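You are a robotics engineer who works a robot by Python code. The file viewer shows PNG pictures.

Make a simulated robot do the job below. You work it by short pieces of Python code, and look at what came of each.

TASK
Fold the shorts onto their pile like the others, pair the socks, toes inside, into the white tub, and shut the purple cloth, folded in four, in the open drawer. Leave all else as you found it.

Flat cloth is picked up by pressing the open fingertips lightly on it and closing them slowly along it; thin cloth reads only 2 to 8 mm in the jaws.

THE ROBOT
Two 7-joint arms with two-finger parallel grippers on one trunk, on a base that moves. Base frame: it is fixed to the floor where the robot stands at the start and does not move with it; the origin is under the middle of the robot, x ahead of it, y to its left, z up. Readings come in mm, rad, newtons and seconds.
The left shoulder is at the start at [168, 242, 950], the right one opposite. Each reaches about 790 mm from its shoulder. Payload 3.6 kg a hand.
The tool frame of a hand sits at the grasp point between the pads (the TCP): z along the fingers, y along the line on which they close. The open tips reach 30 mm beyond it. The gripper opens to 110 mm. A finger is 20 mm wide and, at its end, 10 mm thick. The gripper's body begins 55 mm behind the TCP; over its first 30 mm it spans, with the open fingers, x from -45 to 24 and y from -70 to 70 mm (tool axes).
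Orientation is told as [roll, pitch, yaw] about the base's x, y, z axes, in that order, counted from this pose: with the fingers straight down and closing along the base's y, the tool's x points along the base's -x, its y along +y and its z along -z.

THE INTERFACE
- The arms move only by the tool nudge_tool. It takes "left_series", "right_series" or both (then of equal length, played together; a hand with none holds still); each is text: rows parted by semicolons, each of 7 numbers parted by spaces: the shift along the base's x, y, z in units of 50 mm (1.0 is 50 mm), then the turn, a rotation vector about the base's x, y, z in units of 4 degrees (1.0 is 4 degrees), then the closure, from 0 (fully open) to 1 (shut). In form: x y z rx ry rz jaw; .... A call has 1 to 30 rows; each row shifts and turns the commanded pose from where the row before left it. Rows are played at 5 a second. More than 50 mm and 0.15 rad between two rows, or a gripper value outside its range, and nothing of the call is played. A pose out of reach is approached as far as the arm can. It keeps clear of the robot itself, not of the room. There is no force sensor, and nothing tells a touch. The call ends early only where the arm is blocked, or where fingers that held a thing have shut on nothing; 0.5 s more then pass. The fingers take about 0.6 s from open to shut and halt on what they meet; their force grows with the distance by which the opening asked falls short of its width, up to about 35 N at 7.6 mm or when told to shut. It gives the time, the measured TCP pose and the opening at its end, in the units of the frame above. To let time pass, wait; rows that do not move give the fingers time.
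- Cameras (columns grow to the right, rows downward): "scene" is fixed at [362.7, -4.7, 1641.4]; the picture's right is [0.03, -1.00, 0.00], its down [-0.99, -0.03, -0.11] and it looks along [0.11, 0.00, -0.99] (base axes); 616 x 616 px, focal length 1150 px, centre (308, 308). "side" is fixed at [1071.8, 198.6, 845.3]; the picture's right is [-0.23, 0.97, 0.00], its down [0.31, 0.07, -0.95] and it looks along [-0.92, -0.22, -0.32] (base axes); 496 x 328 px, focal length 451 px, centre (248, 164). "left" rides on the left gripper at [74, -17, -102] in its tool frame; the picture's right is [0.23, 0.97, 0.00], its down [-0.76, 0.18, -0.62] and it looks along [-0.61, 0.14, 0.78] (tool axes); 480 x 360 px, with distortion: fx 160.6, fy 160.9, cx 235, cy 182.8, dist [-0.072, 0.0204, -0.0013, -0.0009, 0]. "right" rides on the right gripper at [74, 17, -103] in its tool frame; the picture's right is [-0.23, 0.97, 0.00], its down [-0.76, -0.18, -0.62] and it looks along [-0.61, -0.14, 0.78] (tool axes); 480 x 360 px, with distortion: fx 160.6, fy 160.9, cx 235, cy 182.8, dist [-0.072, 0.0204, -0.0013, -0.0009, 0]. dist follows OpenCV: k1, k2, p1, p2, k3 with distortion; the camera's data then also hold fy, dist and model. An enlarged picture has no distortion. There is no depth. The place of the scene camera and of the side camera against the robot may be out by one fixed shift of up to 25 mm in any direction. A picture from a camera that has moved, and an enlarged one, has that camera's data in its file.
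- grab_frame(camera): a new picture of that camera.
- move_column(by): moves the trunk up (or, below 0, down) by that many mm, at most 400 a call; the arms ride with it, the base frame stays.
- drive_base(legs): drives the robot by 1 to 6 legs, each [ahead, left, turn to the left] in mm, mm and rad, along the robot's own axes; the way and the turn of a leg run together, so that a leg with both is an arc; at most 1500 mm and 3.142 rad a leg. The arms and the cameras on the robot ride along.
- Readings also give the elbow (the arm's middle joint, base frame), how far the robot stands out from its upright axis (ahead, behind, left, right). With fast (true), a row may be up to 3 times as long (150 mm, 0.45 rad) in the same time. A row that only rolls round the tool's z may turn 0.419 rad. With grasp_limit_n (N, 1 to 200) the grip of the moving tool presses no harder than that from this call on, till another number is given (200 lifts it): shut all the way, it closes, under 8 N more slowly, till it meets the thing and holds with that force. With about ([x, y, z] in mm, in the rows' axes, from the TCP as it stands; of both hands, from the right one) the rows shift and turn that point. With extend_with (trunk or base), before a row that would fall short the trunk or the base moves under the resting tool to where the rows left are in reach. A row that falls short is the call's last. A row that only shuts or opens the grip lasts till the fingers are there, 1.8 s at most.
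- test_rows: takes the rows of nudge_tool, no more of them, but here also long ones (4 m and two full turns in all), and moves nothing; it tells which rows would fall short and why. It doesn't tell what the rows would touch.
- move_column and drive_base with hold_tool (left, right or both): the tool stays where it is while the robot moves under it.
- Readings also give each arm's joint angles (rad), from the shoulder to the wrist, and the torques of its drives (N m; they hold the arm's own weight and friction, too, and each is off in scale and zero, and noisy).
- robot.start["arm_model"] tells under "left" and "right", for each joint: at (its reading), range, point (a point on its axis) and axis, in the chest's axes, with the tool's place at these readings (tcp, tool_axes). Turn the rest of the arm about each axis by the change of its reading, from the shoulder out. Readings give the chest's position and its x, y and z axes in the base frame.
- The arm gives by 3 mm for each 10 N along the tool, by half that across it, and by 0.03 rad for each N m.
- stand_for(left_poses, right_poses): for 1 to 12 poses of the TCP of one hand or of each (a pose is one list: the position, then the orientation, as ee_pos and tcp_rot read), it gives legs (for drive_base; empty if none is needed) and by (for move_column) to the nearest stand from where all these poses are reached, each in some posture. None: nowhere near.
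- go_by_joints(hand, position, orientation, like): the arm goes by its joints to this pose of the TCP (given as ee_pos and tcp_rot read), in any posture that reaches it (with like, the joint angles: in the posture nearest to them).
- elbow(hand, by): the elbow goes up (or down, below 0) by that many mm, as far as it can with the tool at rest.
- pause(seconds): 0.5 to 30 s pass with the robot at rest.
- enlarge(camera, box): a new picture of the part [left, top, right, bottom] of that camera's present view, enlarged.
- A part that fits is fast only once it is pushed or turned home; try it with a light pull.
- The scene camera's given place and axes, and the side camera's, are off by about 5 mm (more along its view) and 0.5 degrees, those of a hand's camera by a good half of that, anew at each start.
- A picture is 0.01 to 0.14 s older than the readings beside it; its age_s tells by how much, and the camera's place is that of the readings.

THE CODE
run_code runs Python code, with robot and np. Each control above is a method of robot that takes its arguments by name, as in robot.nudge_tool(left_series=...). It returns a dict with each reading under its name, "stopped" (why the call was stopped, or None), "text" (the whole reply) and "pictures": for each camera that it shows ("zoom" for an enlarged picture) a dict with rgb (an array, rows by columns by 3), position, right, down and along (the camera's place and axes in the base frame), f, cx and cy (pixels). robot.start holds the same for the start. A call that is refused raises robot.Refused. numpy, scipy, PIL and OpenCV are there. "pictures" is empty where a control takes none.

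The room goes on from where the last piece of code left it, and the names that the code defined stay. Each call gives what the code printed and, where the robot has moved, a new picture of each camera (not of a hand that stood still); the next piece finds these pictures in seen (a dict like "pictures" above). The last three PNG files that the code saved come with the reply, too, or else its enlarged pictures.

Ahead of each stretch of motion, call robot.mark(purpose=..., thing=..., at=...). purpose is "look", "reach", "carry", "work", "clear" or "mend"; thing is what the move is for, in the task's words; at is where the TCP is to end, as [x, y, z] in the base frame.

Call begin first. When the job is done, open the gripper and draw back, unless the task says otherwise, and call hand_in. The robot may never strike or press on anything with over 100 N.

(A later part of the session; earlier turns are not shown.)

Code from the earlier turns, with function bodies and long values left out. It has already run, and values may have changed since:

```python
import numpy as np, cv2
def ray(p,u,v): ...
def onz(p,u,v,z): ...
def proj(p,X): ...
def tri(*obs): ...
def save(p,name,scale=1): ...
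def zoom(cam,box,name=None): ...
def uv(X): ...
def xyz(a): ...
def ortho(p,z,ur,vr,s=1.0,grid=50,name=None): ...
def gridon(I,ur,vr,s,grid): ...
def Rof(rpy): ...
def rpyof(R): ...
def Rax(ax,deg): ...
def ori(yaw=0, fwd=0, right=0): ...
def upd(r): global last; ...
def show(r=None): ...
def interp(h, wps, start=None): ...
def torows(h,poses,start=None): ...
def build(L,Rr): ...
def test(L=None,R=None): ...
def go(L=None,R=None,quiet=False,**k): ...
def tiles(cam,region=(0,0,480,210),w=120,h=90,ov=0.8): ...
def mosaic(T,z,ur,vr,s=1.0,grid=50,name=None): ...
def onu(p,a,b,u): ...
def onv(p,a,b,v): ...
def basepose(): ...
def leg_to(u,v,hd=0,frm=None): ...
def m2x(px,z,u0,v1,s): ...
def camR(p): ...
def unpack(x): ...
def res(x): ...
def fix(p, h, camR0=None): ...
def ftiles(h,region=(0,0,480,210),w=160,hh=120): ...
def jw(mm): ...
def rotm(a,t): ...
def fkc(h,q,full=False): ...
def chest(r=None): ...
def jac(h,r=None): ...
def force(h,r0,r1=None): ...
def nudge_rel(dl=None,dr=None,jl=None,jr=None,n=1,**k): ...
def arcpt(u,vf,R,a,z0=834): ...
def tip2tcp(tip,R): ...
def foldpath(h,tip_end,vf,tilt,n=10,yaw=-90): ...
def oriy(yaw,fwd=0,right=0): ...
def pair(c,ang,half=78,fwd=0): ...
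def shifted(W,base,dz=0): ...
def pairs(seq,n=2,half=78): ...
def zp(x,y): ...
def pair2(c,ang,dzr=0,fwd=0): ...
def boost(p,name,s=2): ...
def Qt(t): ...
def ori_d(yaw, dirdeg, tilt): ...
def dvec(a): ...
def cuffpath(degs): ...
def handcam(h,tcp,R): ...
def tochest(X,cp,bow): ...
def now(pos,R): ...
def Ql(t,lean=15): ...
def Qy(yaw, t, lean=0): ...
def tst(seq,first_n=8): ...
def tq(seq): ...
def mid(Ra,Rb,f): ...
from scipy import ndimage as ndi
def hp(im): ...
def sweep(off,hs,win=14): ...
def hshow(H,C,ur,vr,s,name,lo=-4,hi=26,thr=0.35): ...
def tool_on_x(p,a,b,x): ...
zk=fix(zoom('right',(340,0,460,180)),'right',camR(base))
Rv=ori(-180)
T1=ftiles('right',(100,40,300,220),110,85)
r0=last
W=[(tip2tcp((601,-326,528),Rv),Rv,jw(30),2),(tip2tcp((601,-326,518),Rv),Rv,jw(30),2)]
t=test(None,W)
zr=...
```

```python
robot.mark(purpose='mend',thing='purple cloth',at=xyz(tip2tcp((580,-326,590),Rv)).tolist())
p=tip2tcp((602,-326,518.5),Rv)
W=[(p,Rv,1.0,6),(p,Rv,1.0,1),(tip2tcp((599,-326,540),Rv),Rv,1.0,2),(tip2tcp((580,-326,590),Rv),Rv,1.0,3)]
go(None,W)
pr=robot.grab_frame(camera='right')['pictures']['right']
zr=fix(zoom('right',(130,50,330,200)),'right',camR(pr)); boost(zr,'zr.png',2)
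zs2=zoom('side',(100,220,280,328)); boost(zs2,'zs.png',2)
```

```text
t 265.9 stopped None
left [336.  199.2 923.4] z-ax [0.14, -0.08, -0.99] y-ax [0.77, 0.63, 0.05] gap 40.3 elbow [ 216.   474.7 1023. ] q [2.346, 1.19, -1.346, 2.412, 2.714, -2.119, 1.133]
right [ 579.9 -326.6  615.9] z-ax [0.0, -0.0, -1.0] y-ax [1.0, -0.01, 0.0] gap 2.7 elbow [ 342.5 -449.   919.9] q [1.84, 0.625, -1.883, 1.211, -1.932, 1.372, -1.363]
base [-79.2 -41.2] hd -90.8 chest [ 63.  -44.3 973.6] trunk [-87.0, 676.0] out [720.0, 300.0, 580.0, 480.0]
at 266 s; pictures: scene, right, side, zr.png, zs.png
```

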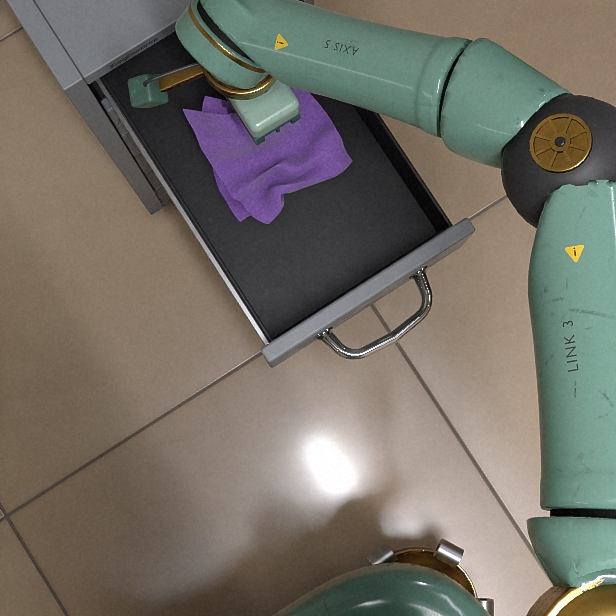

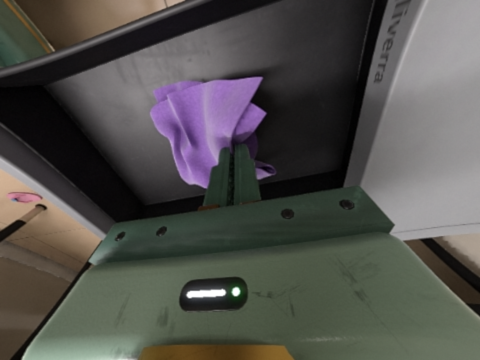

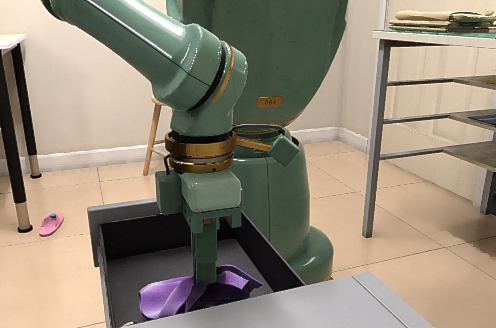

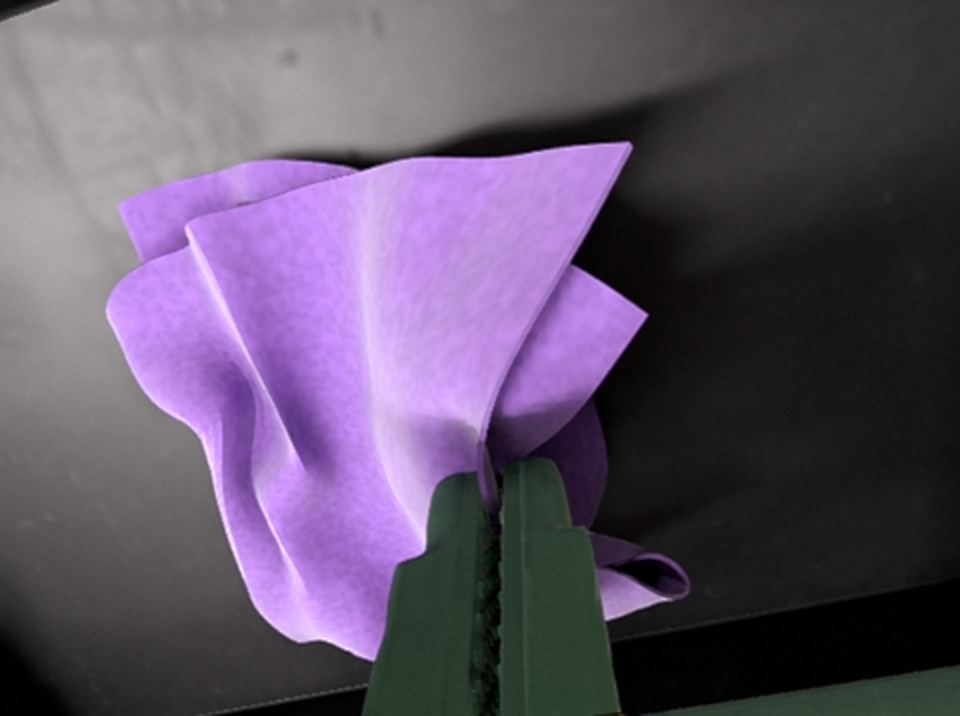

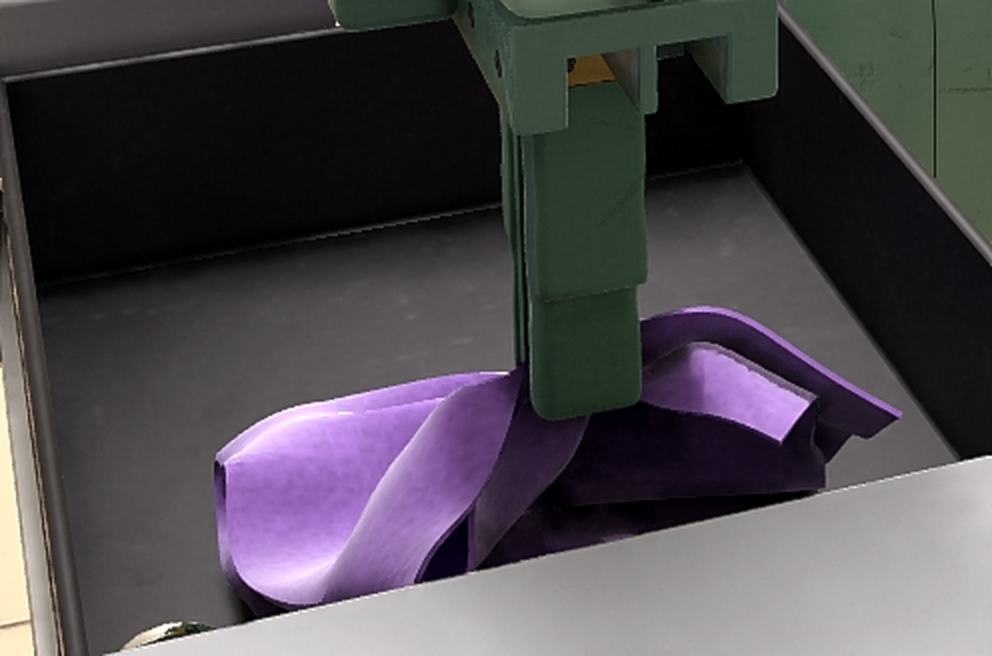

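```python
W=[(tip2tcp((565,-325,660),Rv),Rv,1.0,3),(tip2tcp((580,-324,750),Rv),Rv,1.0,4),(tip2tcp((625,-324,795),Rv),Rv,1.0,4)]
t=test(None,W)
if 'every row' in t['text']:
    robot.mark(purpose='mend',thing='purple cloth',at=xyz(W[-1][0]).tolist())
    go(None,W)
    pr=robot.grab_frame(camera='right')['pictures']['right']
    zr=fix(zoom('right',(150,40,330,180)),'right',camR(pr)); boost(zr,'zr.png',2)
    zs2=zoom('side',(50,60,350,328)); boost(zs2,'zs.png',2)
```

```text
every row is in reach
t 268.7 stopped None
left [335.9 198.9 923.4] z-ax [0.14, -0.08, -0.99] y-ax [0.77, 0.63, 0.05] gap 40.3 elbow [ 216.   474.7 1023. ] q [2.346, 1.19, -1.346, 2.414, 2.714, -2.119, 1.133]
right [ 624.7 -323.4  825. ] z-ax [-0.0, -0.0, -1.0] y-ax [1.0, 0.0, -0.0] gap 2.7 elbow [ 353.7 -423.9 1027.1] q [2.227, 0.532, -1.908, 1.038, -1.852, 1.822, -1.696]
base [-79.2 -41.2] hd -90.8 chest [ 62.7 -44.5 973.6] trunk [-87.0, 676.0] out [760.0, 300.0, 580.0, 450.0]
at 269 s; pictures: scene, right, side, zr.png, zs.png
```

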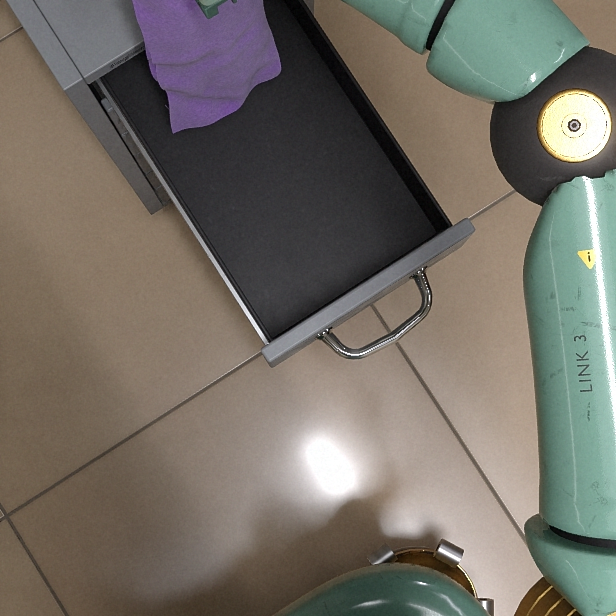

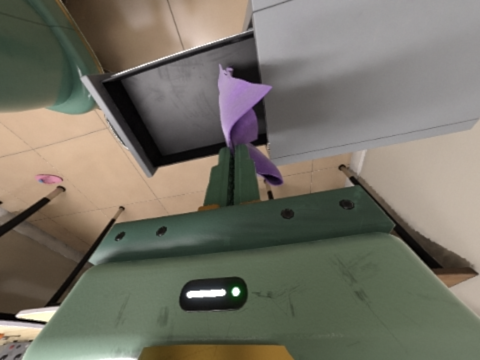

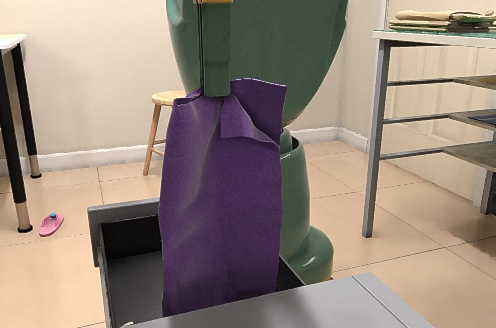

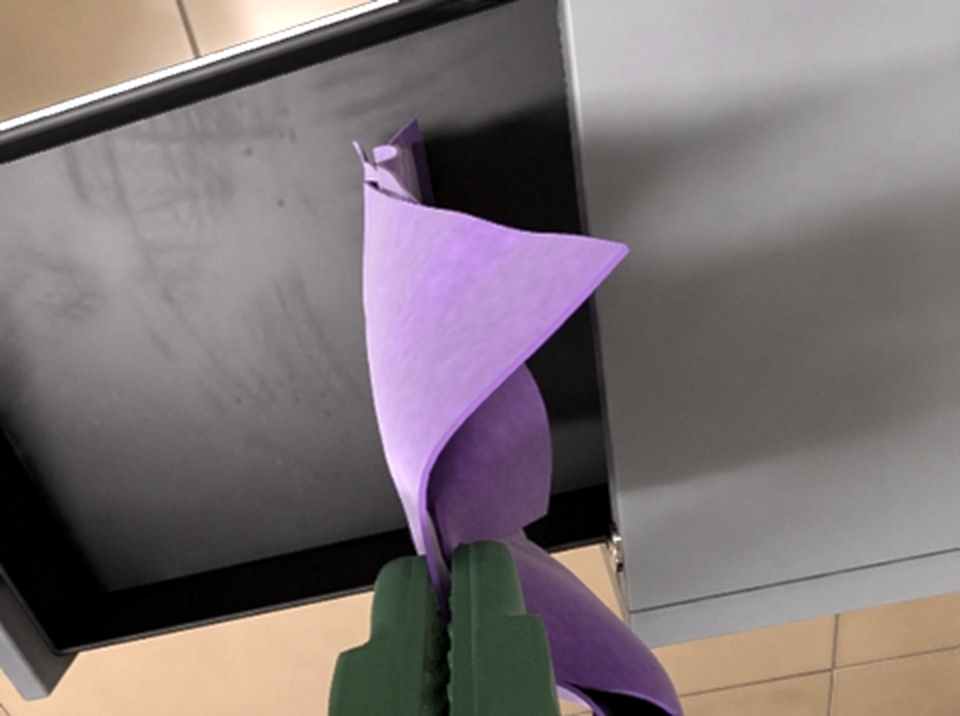

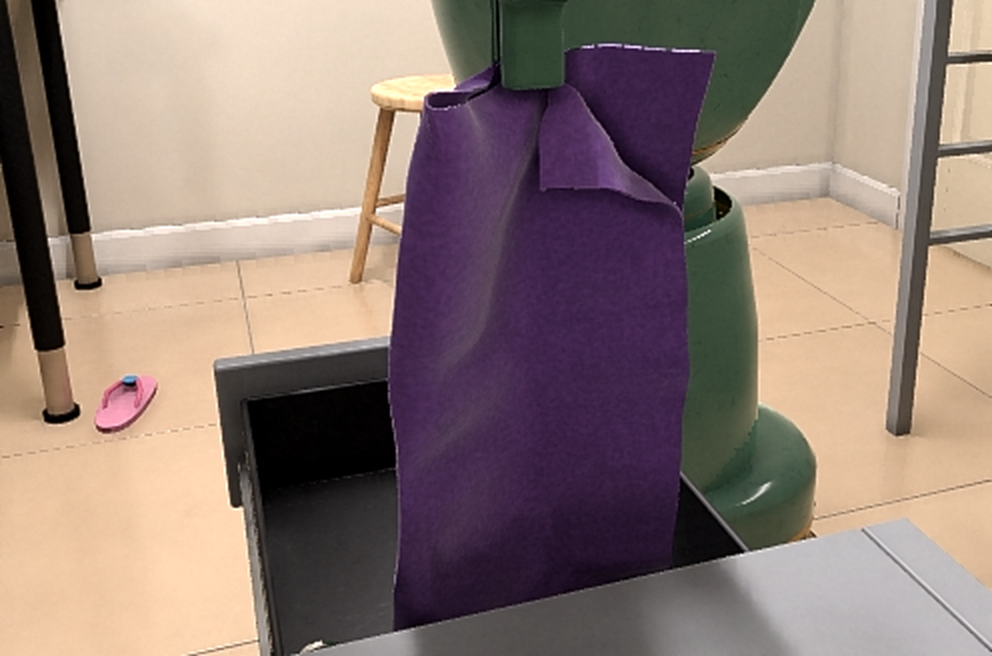

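```python
zc=zoom('scene',(120,0,300,150)); boost(zc,'zc.png',1.5)
zr2=fix(zoom('right',(200,50,280,110)),'right',camR(pr)); boost(zr2,'zr.png',2)
pl=robot.grab_frame(camera='left')['pictures']['left']
zl=fix(zoom('left',(125,140,225,215)),'left',camR(pl)); boost(zl,'zl.png',2)
```

```text
at 271 s; pictures: zc.png, zr.png, zl.png
```

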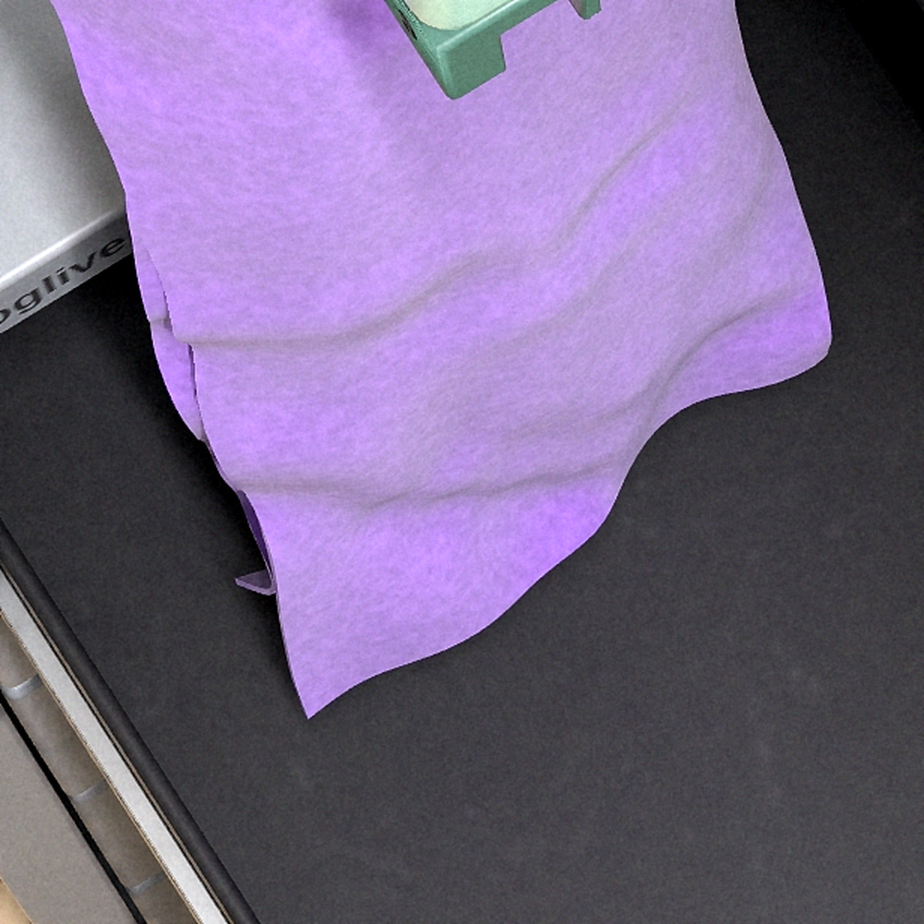

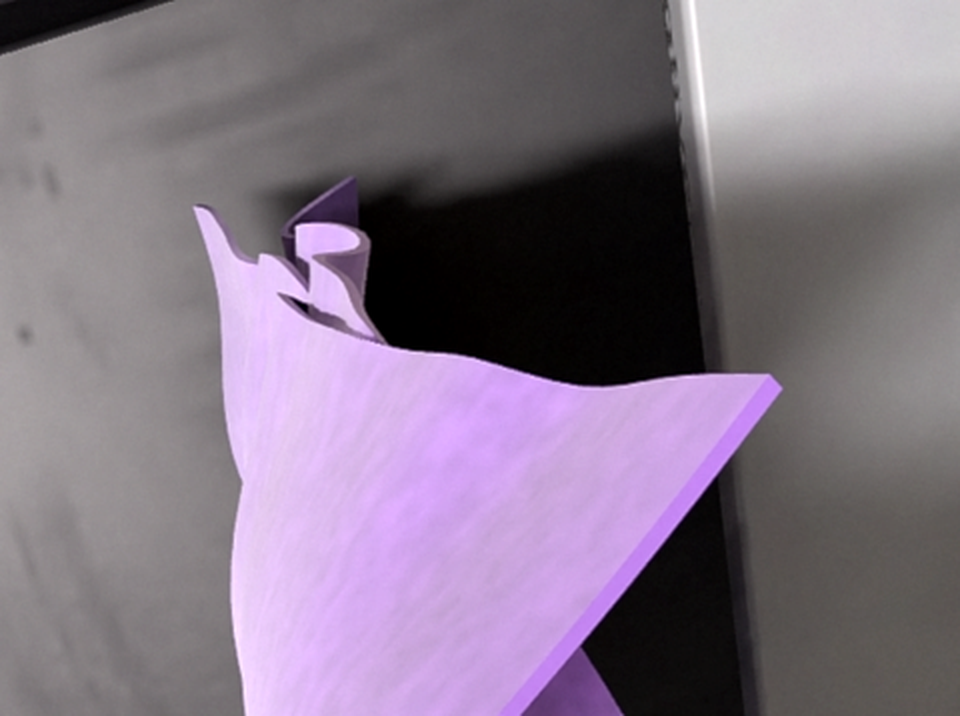

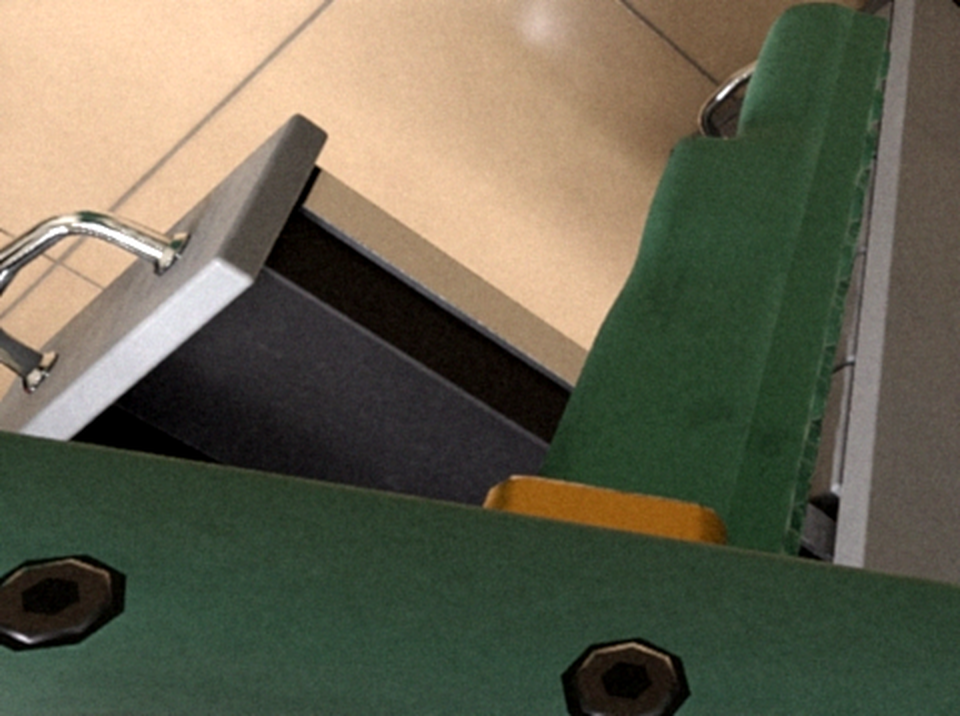

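```python
def sfix(p):
    q=dict(p);q['position']=np.array(p['position'])+xyz((-7.2,2.4,12.5));return q
zcf=sfix(zc)
for nm,a,b in [('outer +v corner',(195,207),(308,718)),('inner +v corner',(353,178),(236,581))]:
    X,e=tri((zr2,a[0]/2,a[1]/2),(zcf,b[0]/1.5,b[1]/1.5));print(nm,uv(X),e)
for z in (535,545): print(z,[uv(onz(zcf,x/1.5,y/1.5,z)).round(0)[:2].tolist() for x,y in [(308,718),(470,636),(605,520),(680,412),(828,355)]])
print([onu(sfix(zs2),x/2,y/2,625).round(0).tolist() for x,y in [(392,350),(686,350),(395,600),(675,560),(530,88)]])
```

```text
outer +v corner [ 599.9 -255.3  547.7] [0.7, 0.7]
inner +v corner [ 627.6 -257.5  556.2] [0.8, 0.8]
535 [[604.0, -255.0], [600.0, -290.0], [606.0, -325.0], [616.0, -349.0], [610.0, -379.0]]
545 [[601.0, -255.0], [598.0, -290.0], [603.0, -324.0], [613.0, -347.0], [608.0, -377.0]]
[[625.0, -381.0, 701.0], [625.0, -266.0, 684.0], [625.0, -386.0, 598.0], [625.0, -269.0, 588.0], [625.0, -328.0, 792.0]]
at 271 s; pictures: none, as the robot has not moved
```

```python
path=[((590,-325,795),2),((480,-325,790),4),((440,-325,783),2),((430,-325,774),2),((440,-325,760),2),((465,-325,745),2),((500,-325,728),2),((540,-325,710),2),((580,-325,690),2),((615,-325,670),2),((638,-325,654),2)]
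W=[(tip2tcp(p,Rv),Rv,1.0,n) for p,n in path]
t=test(None,W)
if 'every row' in t['text']:
    robot.mark(purpose='work',thing='purple cloth',at=xyz(W[-1][0]).tolist())
    go(None,W)
    pr=robot.grab_frame(camera='right')['pictures']['right']
    zr=fix(zoom('right',(90,30,330,210)),'right',camR(pr)); boost(zr,'zr.png',2)
    zs2=zoom('side',(100,180,320,328)); boost(zs2,'zs.png',2)
    zc=sfix(zoom('scene',(130,0,400,270))); boost(zc,'zc.png',1.5)
```

```text
every row is in reach
t 276.7 stopped None
left [336.  199.  923.4] z-ax [0.14, -0.08, -0.99] y-ax [0.77, 0.63, 0.05] gap 40.3 elbow [ 216.   474.7 1023. ] q [2.346, 1.19, -1.346, 2.414, 2.714, -2.119, 1.133]
right [ 637.8 -325.4  683.3] z-ax [0.0, 0.01, -1.0] y-ax [1.0, -0.0, 0.0] gap 2.7 elbow [ 367.3 -405.3  943.9] q [1.929, 0.469, -1.854, 0.88, -1.859, 1.553, -1.637]
base [-79.1 -41.3] hd -90.8 chest [ 62.8 -44.4 973.6] trunk [-87.0, 676.0] out [780.0, 300.0, 580.0, 430.0]
at 277 s; pictures: scene, right, side, zr.png, zs.png, zc.png
```

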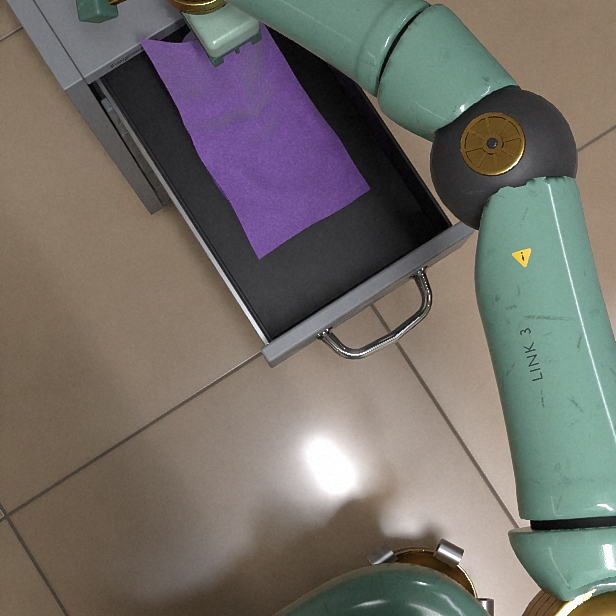

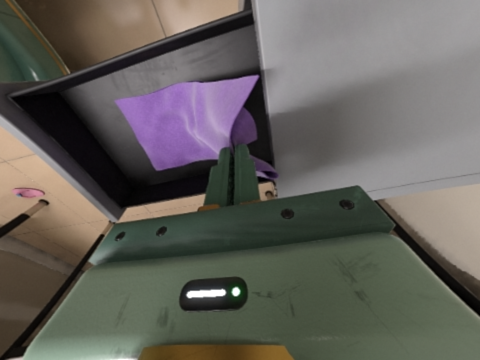

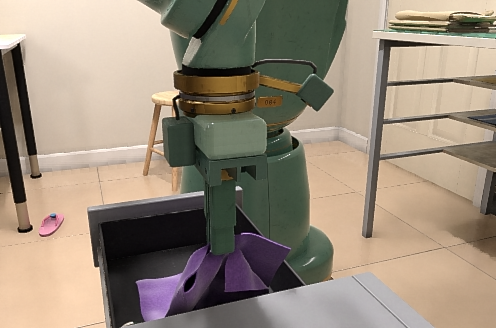

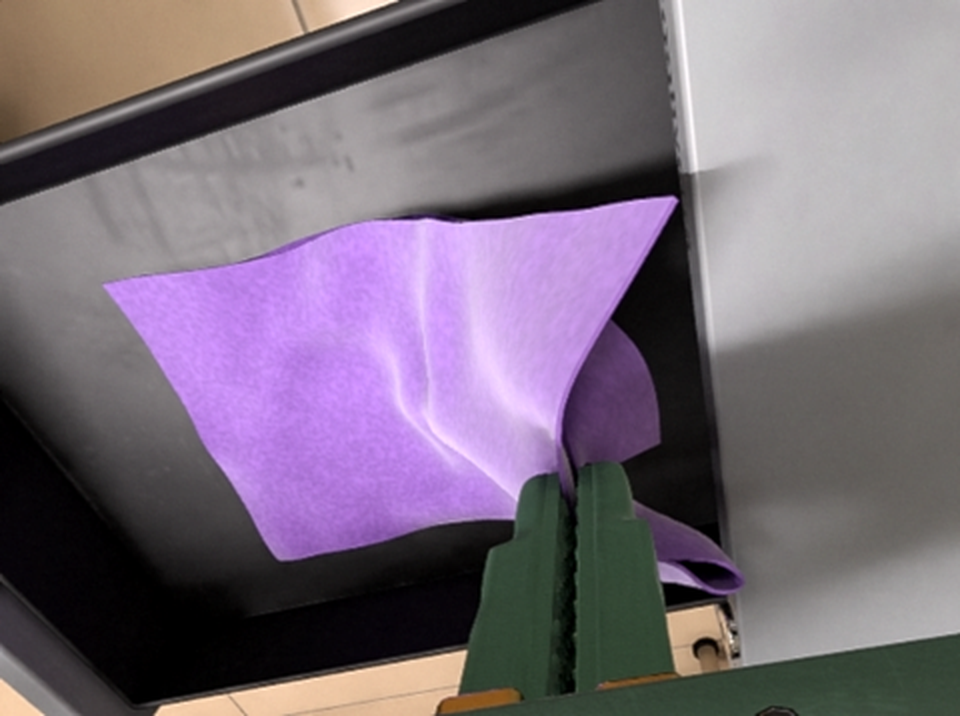

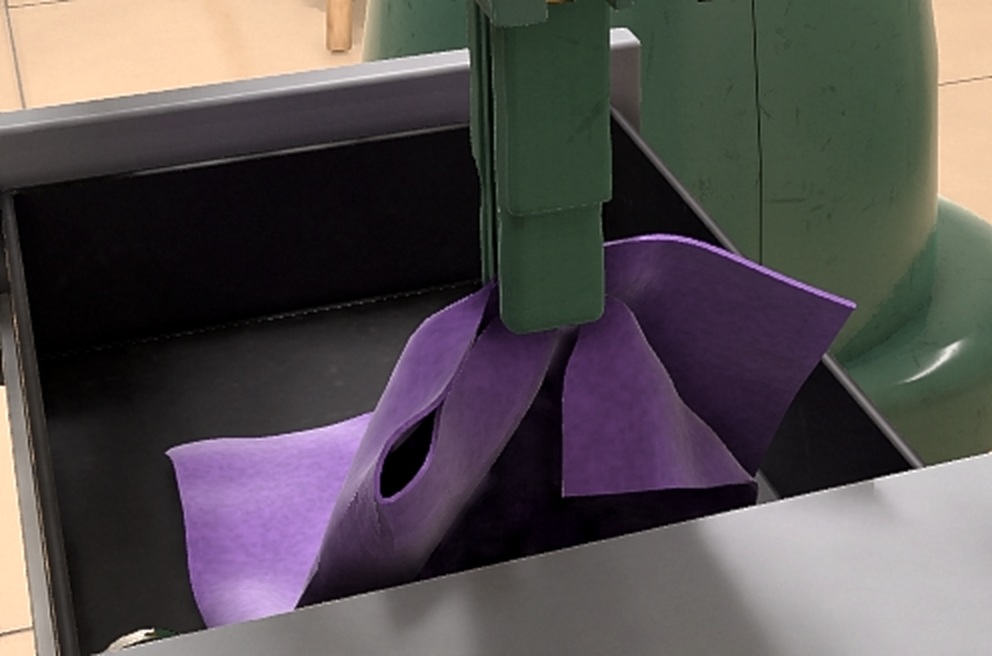

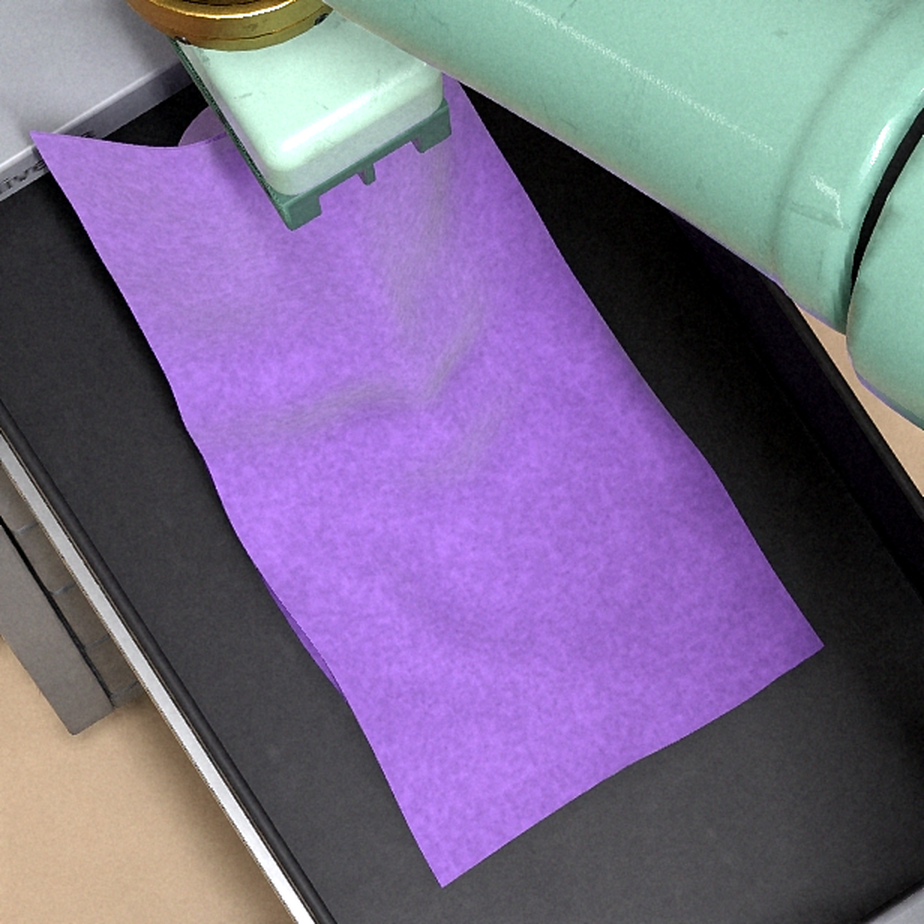

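```python
base=robot.grab_frame(camera='right')['pictures']['right']
TR=[fix(zoom('right',b),'right',camR(base)) for b in [(108,72,198,140),(125,112,215,180),(160,70,250,138)]]
TS2=[sfix(zoom('scene',b)) for b in [(190,160,295,265),(270,135,375,240),(170,85,275,190),(255,70,360,175)]]
ur,vr=(440,600),(-410,-235)
a=mosaic(TR,521,ur,vr,4,25,'mr.png');b=mosaic(TS2,521,ur,vr,4,25,'ms.png')
def sweep2(TA,TB,ur,vr,hs,off=(0,0),win=10,s=3):
    S=[]
    for h in hs:
        A0=mosaic(TA,h,ur,vr,s);B0=mosaic(TB,h,(ur[0]+off[0],ur[1]+off[0]),(vr[0]+off[1],vr[1]+off[1]),s)
        n=min(A0.shape[0],B0.shape[0]);m=min(A0.shape[1],B0.shape[1]);A0=A0[:n,:m];B0=B0[:n,:m]
        msk=lambda I:(I[...,2].astype(int)-I[...,1]>25)
        M=ndi.binary_erosion(msk(A0)&msk(B0),iterations=3).astype(float)
        def hpm(I):
            g=np.log(I.astype(float).mean(2)+1);G=lambda x,s_:ndi.gaussian_filter(x*M,s_)/(ndi.gaussian_filter(M,s_)+1e-6)
            return np.clip(G(g,1.3)-G(g,6),-.03,.03)*M
        A,B=hpm(A0),hpm(B0);f=lambda x: ndi.gaussian_filter(x,win)
        S.append(f(A*B)/np.sqrt(f(A*A)*f(B*B)+1e-12)*M)
    return np.array(S)
hs=np.arange(515,545,1.0);best=None
for dv in (-2,-1,0,1,2):
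    S=sweep2(TR,TS2,ur,vr,hs[::2],(0,dv));sc_=S.max(0)[100:400,100:350].mean();print(dv,round(sc_,3))
    if best is None or sc_>best[0]: best=(sc_,dv)
S=sweep2(TR,TS2,ur,vr,hs,(0,best[1]));H=hs[S.argmax(0)]-519;C=S.max(0)
hshow(H,C,ur,vr,3,'h.png',-2,22,0.25)
print('u   ',list(range(455,600,10)))
for v in range(-255,-400,-12):
    print(v,[int(H[int((vr[1]-v)*3),int((u-ur[0])*3)]) if C[int((vr[1]-v)*3),int((u-ur[0])*3)]>0.25 else None for u in range(455,600,10)])
```

```text
-2 0.215
-1 0.454
0 0.777
1 0.383
2 0.214
u    [455, 465, 475, 485, 495, 505, 515, 525, 535, 545, 555, 565, 575, 585, 595]
-255 [None, None, None, None, None, None, None, None, None, None, None, None, None, None, None]
-267 [None, 2, 3, 4, 6, 6, 6, 5, 5, 7, 13, 18, 21, 25, None]
-279 [None, 1, 2, 4, 5, 5, 4, 5, 6, 13, 15, 18, 21, 25, None]
-291 [None, 2, 3, 4, 4, 4, 5, 6, 9, 12, 13, 16, 22, None, None]
-303 [None, 2, 3, 4, 4, 5, 5, 4, 3, 4, 6, None, 25, None, None]
-315 [None, 3, 3, 3, 5, 5, 3, 2, 2, 3, 6, None, None, None, None]
-327 [None, 4, 4, 5, 4, 2, 1, 1, 2, 2, 22, None, None, None, 9]
-339 [None, 4, 5, 5, 4, 2, 1, 1, 2, 2, 4, None, None, None, None]
-351 [None, 3, 5, 5, 4, 3, 2, 2, 2, 2, 3, 1, 11, None, 16]
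-363 [None, 4, 4, 4, 5, 4, 3, 2, 2, 3, 5, 8, 14, 21, None]
-375 [None, 6, 7, 6, 6, 5, 4, 3, 4, 7, 10, 15, 18, 20, None]
-387 [None, 7, 8, 8, 8, 7, 5, 4, 4, 5, 3, 3, 3, None, None]
-399 [None, None, None, None, None, None, None, None, None, None, None, None, None, None, None]
at 277 s; pictures: mr.png, ms.png, h.png
```

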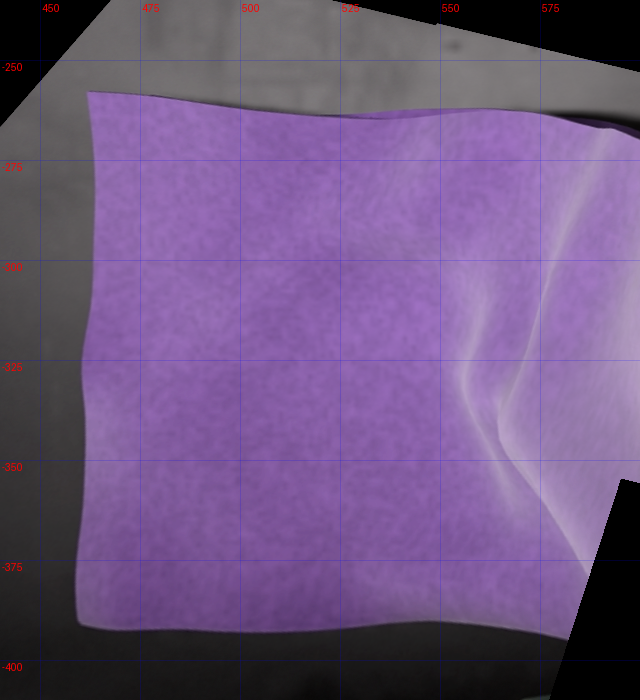

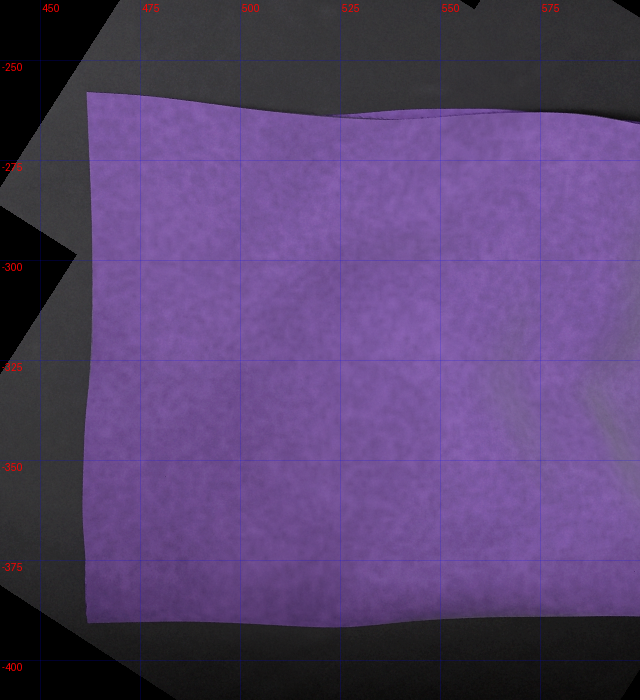

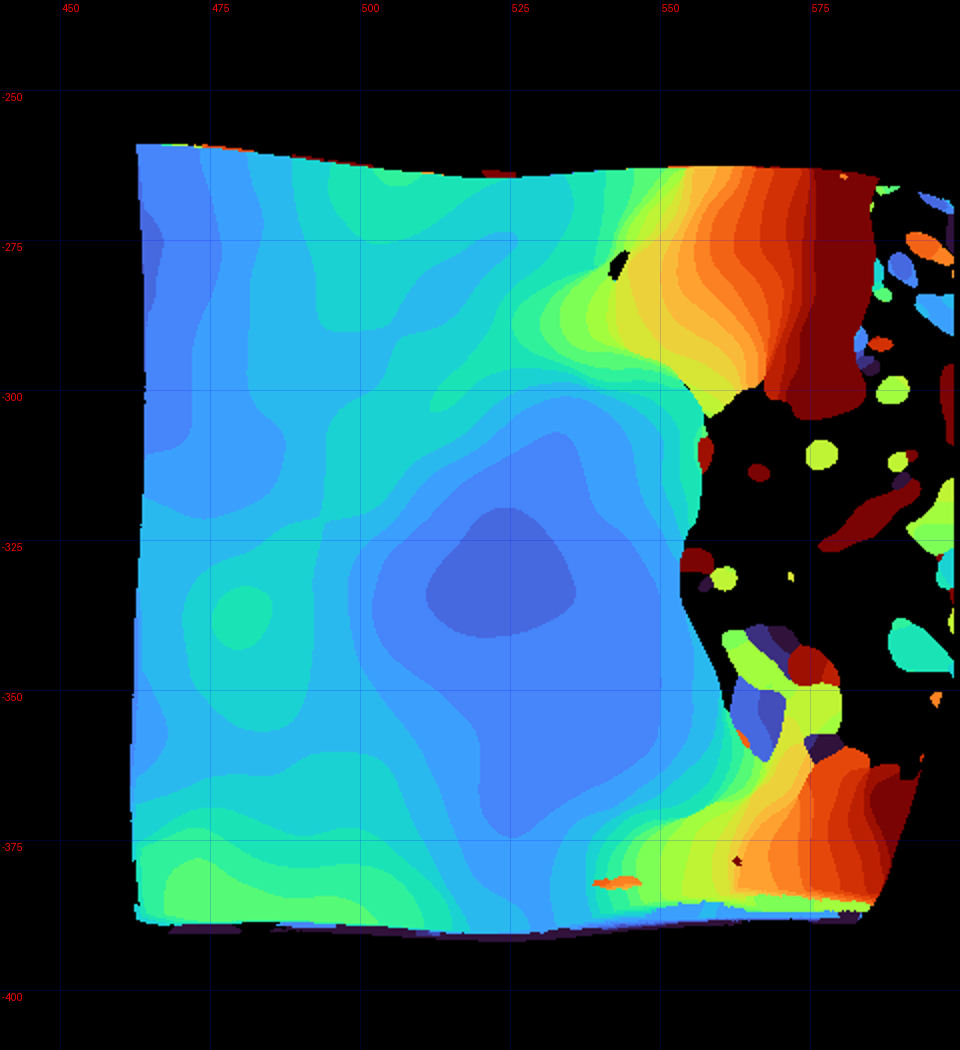

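```python
path=[((650,-325,664),2),((660,-325,678),2),((662,-325,692),2)]
W=[(tip2tcp(p,Rv),Rv,1.0,n) for p,n in path]
t=test(None,W)
if 'every row' in t['text']:
    robot.mark(purpose='work',thing='purple cloth',at=xyz(W[-1][0]).tolist())
    go(None,W)
    base=robot.grab_frame(camera='right')['pictures']['right']
    TR=[fix(zoom('right',b),'right',camR(base)) for b in [(125,68,215,136),(135,105,225,173)]]
    TS2=[sfix(zoom('scene',b)) for b in [(170,125,275,230),(245,90,350,195),(150,60,255,165),(230,40,335,145)]]
    ur,vr=(480,640),(-410,-235)
    a=mosaic(TR,521,ur,vr,4,25,'mr.png');b=mosaic(TS2,521,ur,vr,4,25,'ms.png')
    best=None
    for dv in (-1,0,1):
        S=sweep2(TR,TS2,ur,vr,hs[::2],(0,dv));sc_=S.max(0)[100:400,100:300].mean();print(dv,round(sc_,3))
        if best is None or sc_>best[0]: best=(sc_,dv)
    S=sweep2(TR,TS2,ur,vr,hs,(0,best[1]));H=hs[S.argmax(0)]-519;C=S.max(0)
    hshow(H,C,ur,vr,3,'h.png',-2,22,0.25)
```

```text
every row is in reach
t 278.7 stopped None
left [336.  199.  923.3] z-ax [0.14, -0.08, -0.99] y-ax [0.77, 0.63, 0.05] gap 40.3 elbow [ 216.   474.7 1023. ] q [2.346, 1.19, -1.346, 2.414, 2.712, -2.117, 1.131]
right [ 662.4 -325.1  722.2] z-ax [0.01, -0.01, -1.0] y-ax [1.0, 0.0, 0.0] gap 2.7 elbow [ 379.3 -373.8  958. ] q [1.981, 0.361, -1.873, 0.667, -1.838, 1.656, -1.798]
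base [-79.1 -41.3] hd -90.8 chest [ 62.9 -44.5 973.6] trunk [-87.0, 676.0] out [800.0, 300.0, 580.0, 400.0]
-1 0.369
0 0.663
1 0.331
at 279 s; pictures: scene, right, side, mr.png, ms.png, h.png
```

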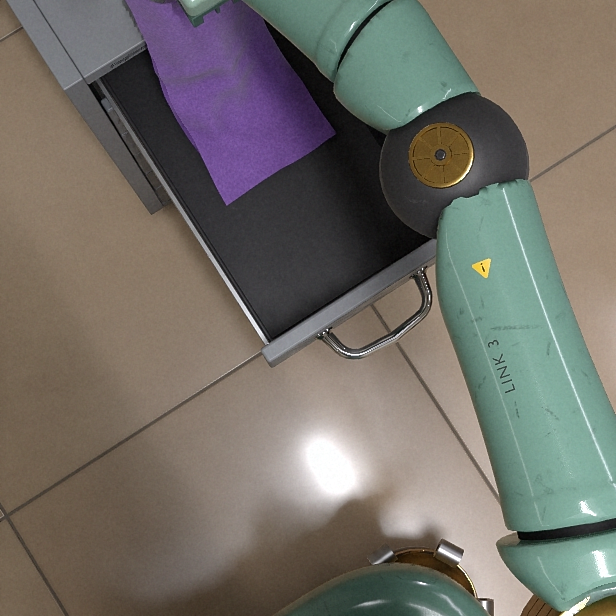

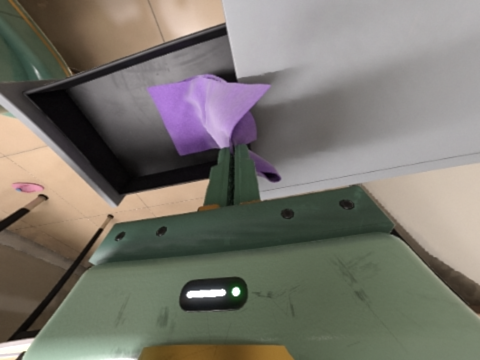

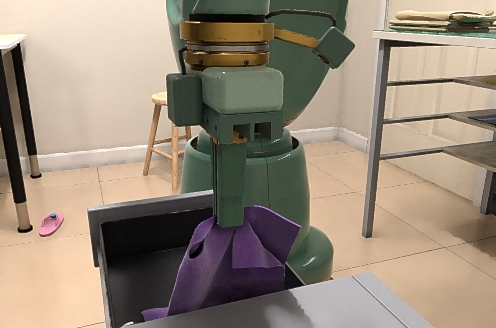

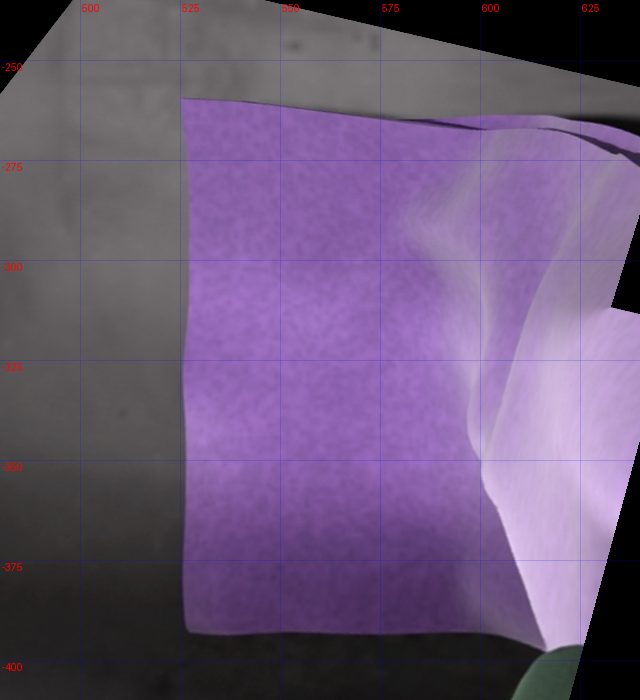

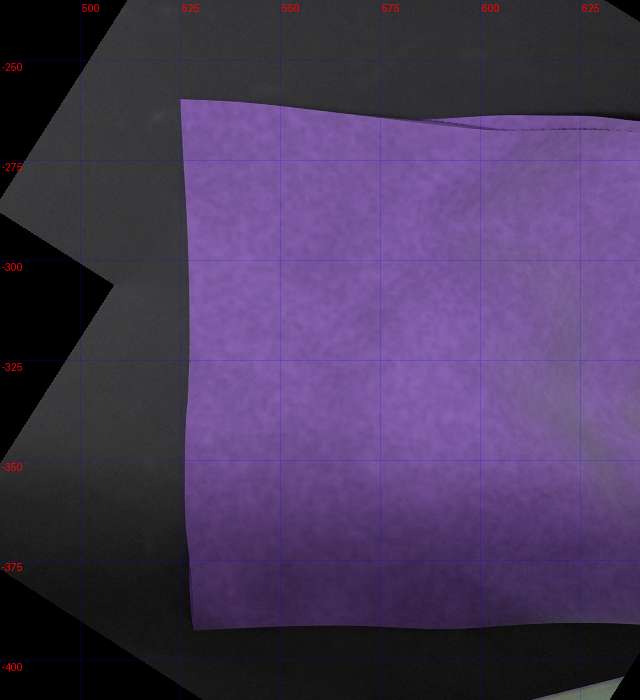

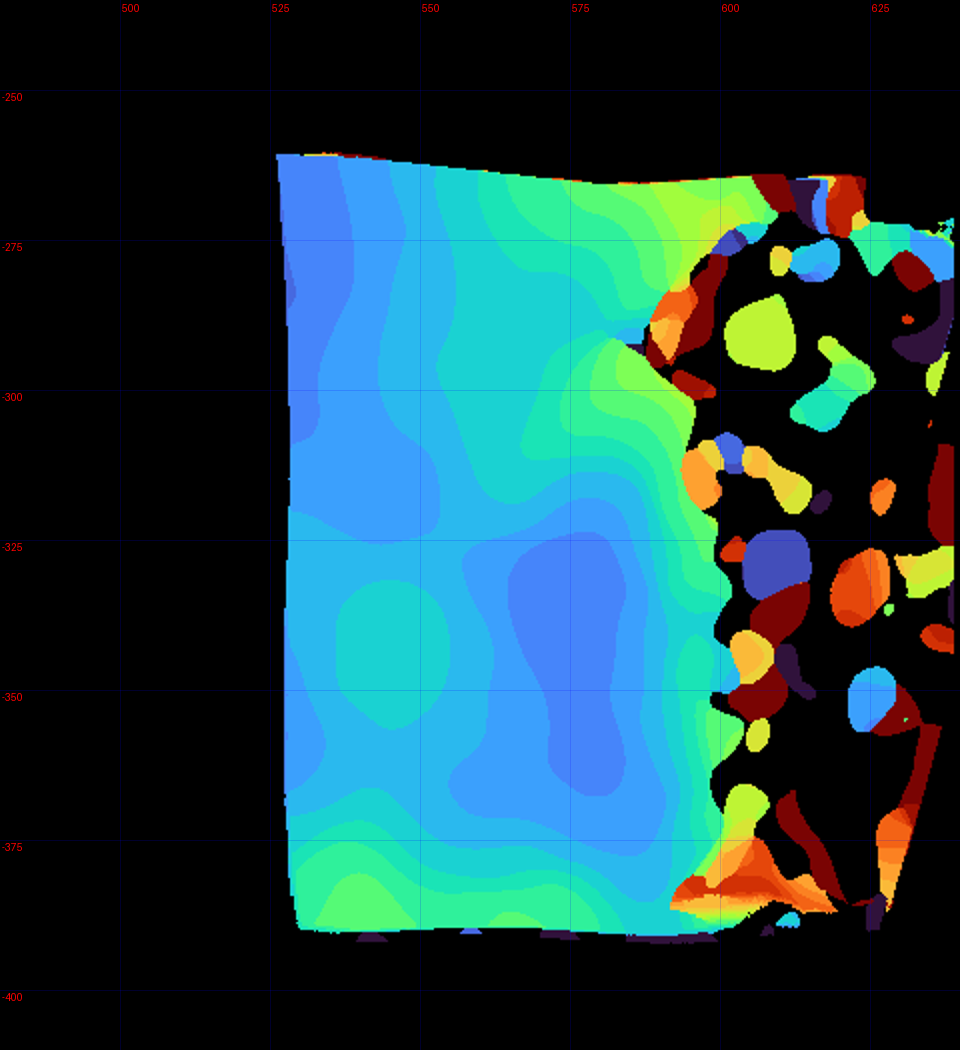

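```python
pth=[((658,-325,670),0,2),((652,-326,648),0,2),((643,-326,632),4,2),((624,-326,621),12,2),((600,-326,607),22,2),((578,-326,589),30,2),((560,-326,570),35,2)]
W=[(tip2tcp(p,Ql(t_,0)),Ql(t_,0),1.0,n) for p,t_,n in pth]
W2=W+[(tip2tcp((544,-326,535),Ql(35,0)),Ql(35,0),1.0,2),(tip2tcp((500,-326,560),Ql(30,0)),Ql(30,0),1.0,2)]
t=test(None,W2)
if 'every row' in t['text']:
    robot.mark(purpose='work',thing='purple cloth',at=xyz(W[-1][0]).tolist())
    go(None,W)
    pr=robot.grab_frame(camera='right')['pictures']['right']
    zr=fix(zoom('right',(150,30,390,210)),'right',camR(pr)); boost(zr,'zr.png',2)
    zs2=zoom('side',(100,200,300,328)); boost(zs2,'zs.png',2)
    zc=sfix(zoom('scene',(130,0,360,230))); boost(zc,'zc.png',1.5)
```

```text
right hand would fall short: row 15, 16 (row 15: joint 5 at its end (1 is at the shoulder); short by 16.0 mm and 0.0 rad; another posture of the arm reaches the last pose; with extend_with the robot looks for a place from which the rows are in reach)
at 279 s; pictures: scene, side
```

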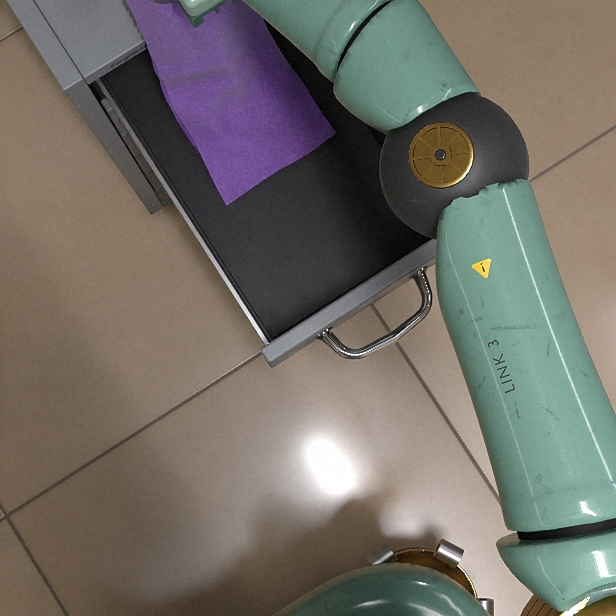

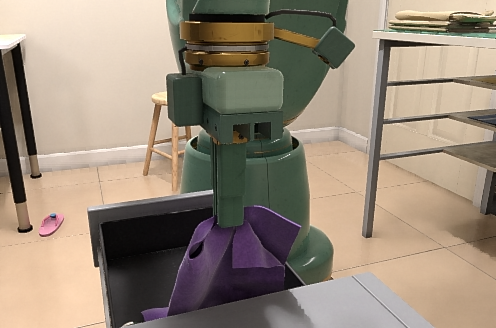

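```python
def mk(T,ln):
    f=[0,0,.11,.34,.63,.86,1]
    W=[(tip2tcp(p,Ql(T*a,ln*a)),Ql(T*a,ln*a),1.0,n) for (p,_,n),a in zip(pth,f)]
    Q=Ql(T,ln);Q2=Ql(T-8,ln)
    return W,W+[(tip2tcp((542,-326,533),Q),Q,1.0,2),(tip2tcp((510,-326,550),Q2),Q2,1.0,2)]
for T,ln in [(32,0),(30,0),(28,0),(32,5),(30,4)]:
    print(T,ln,end=' ');t=test(None,mk(T,ln)[1])
```

```text
32 0 every row is in reach
30 0 every row is in reach
28 0 every row is in reach
32 5 every row is in reach
30 4 every row is in reach
at 279 s; pictures: scene, side
```

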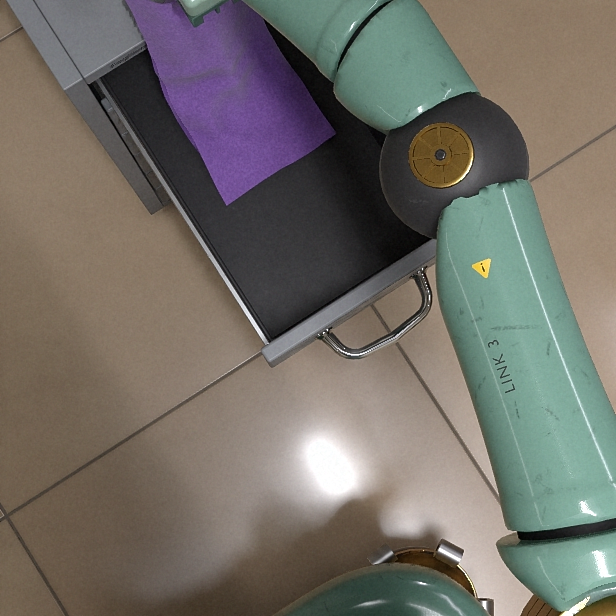

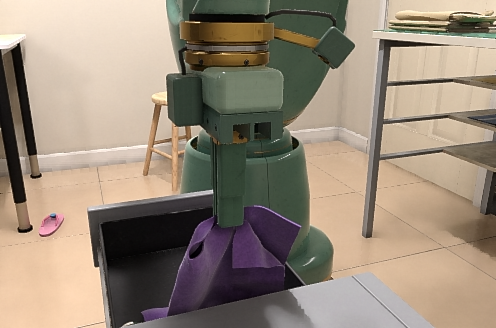

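```python
W,_=mk(31,0)
robot.mark(purpose='work',thing='purple cloth',at=xyz(W[-1][0]).tolist())
go(None,W)
pr=robot.grab_frame(camera='right')['pictures']['right']
zr=fix(zoom('right',(150,30,390,210)),'right',camR(pr)); boost(zr,'zr.png',2)
zs2=zoom('side',(100,200,300,328)); boost(zs2,'zs.png',2)
zc=sfix(zoom('scene',(130,0,360,230))); boost(zc,'zc.png',1.5)
```

```text
t 282.2 stopped None
left [335.9 199.1 923.4] z-ax [0.14, -0.09, -0.99] y-ax [0.77, 0.63, 0.05] gap 40.3 elbow [ 216.   474.7 1023. ] q [2.349, 1.19, -1.344, 2.412, 2.717, -2.121, 1.133]
right [ 543.9 -325.9  595.9] z-ax [0.51, 0.01, -0.86] y-ax [0.86, -0.01, 0.51] gap 2.7 elbow [ 279.9 -517.8  901. ] q [1.716, 0.909, -1.901, 1.782, -2.726, 0.991, -0.525]
base [-79.1 -41.3] hd -90.8 chest [ 63.3 -44.4 972.7] trunk [-87.0, 676.0] out [650.0, 300.0, 580.0, 540.0]
at 282 s; pictures: scene, right, side, zr.png, zs.png, zc.png
```

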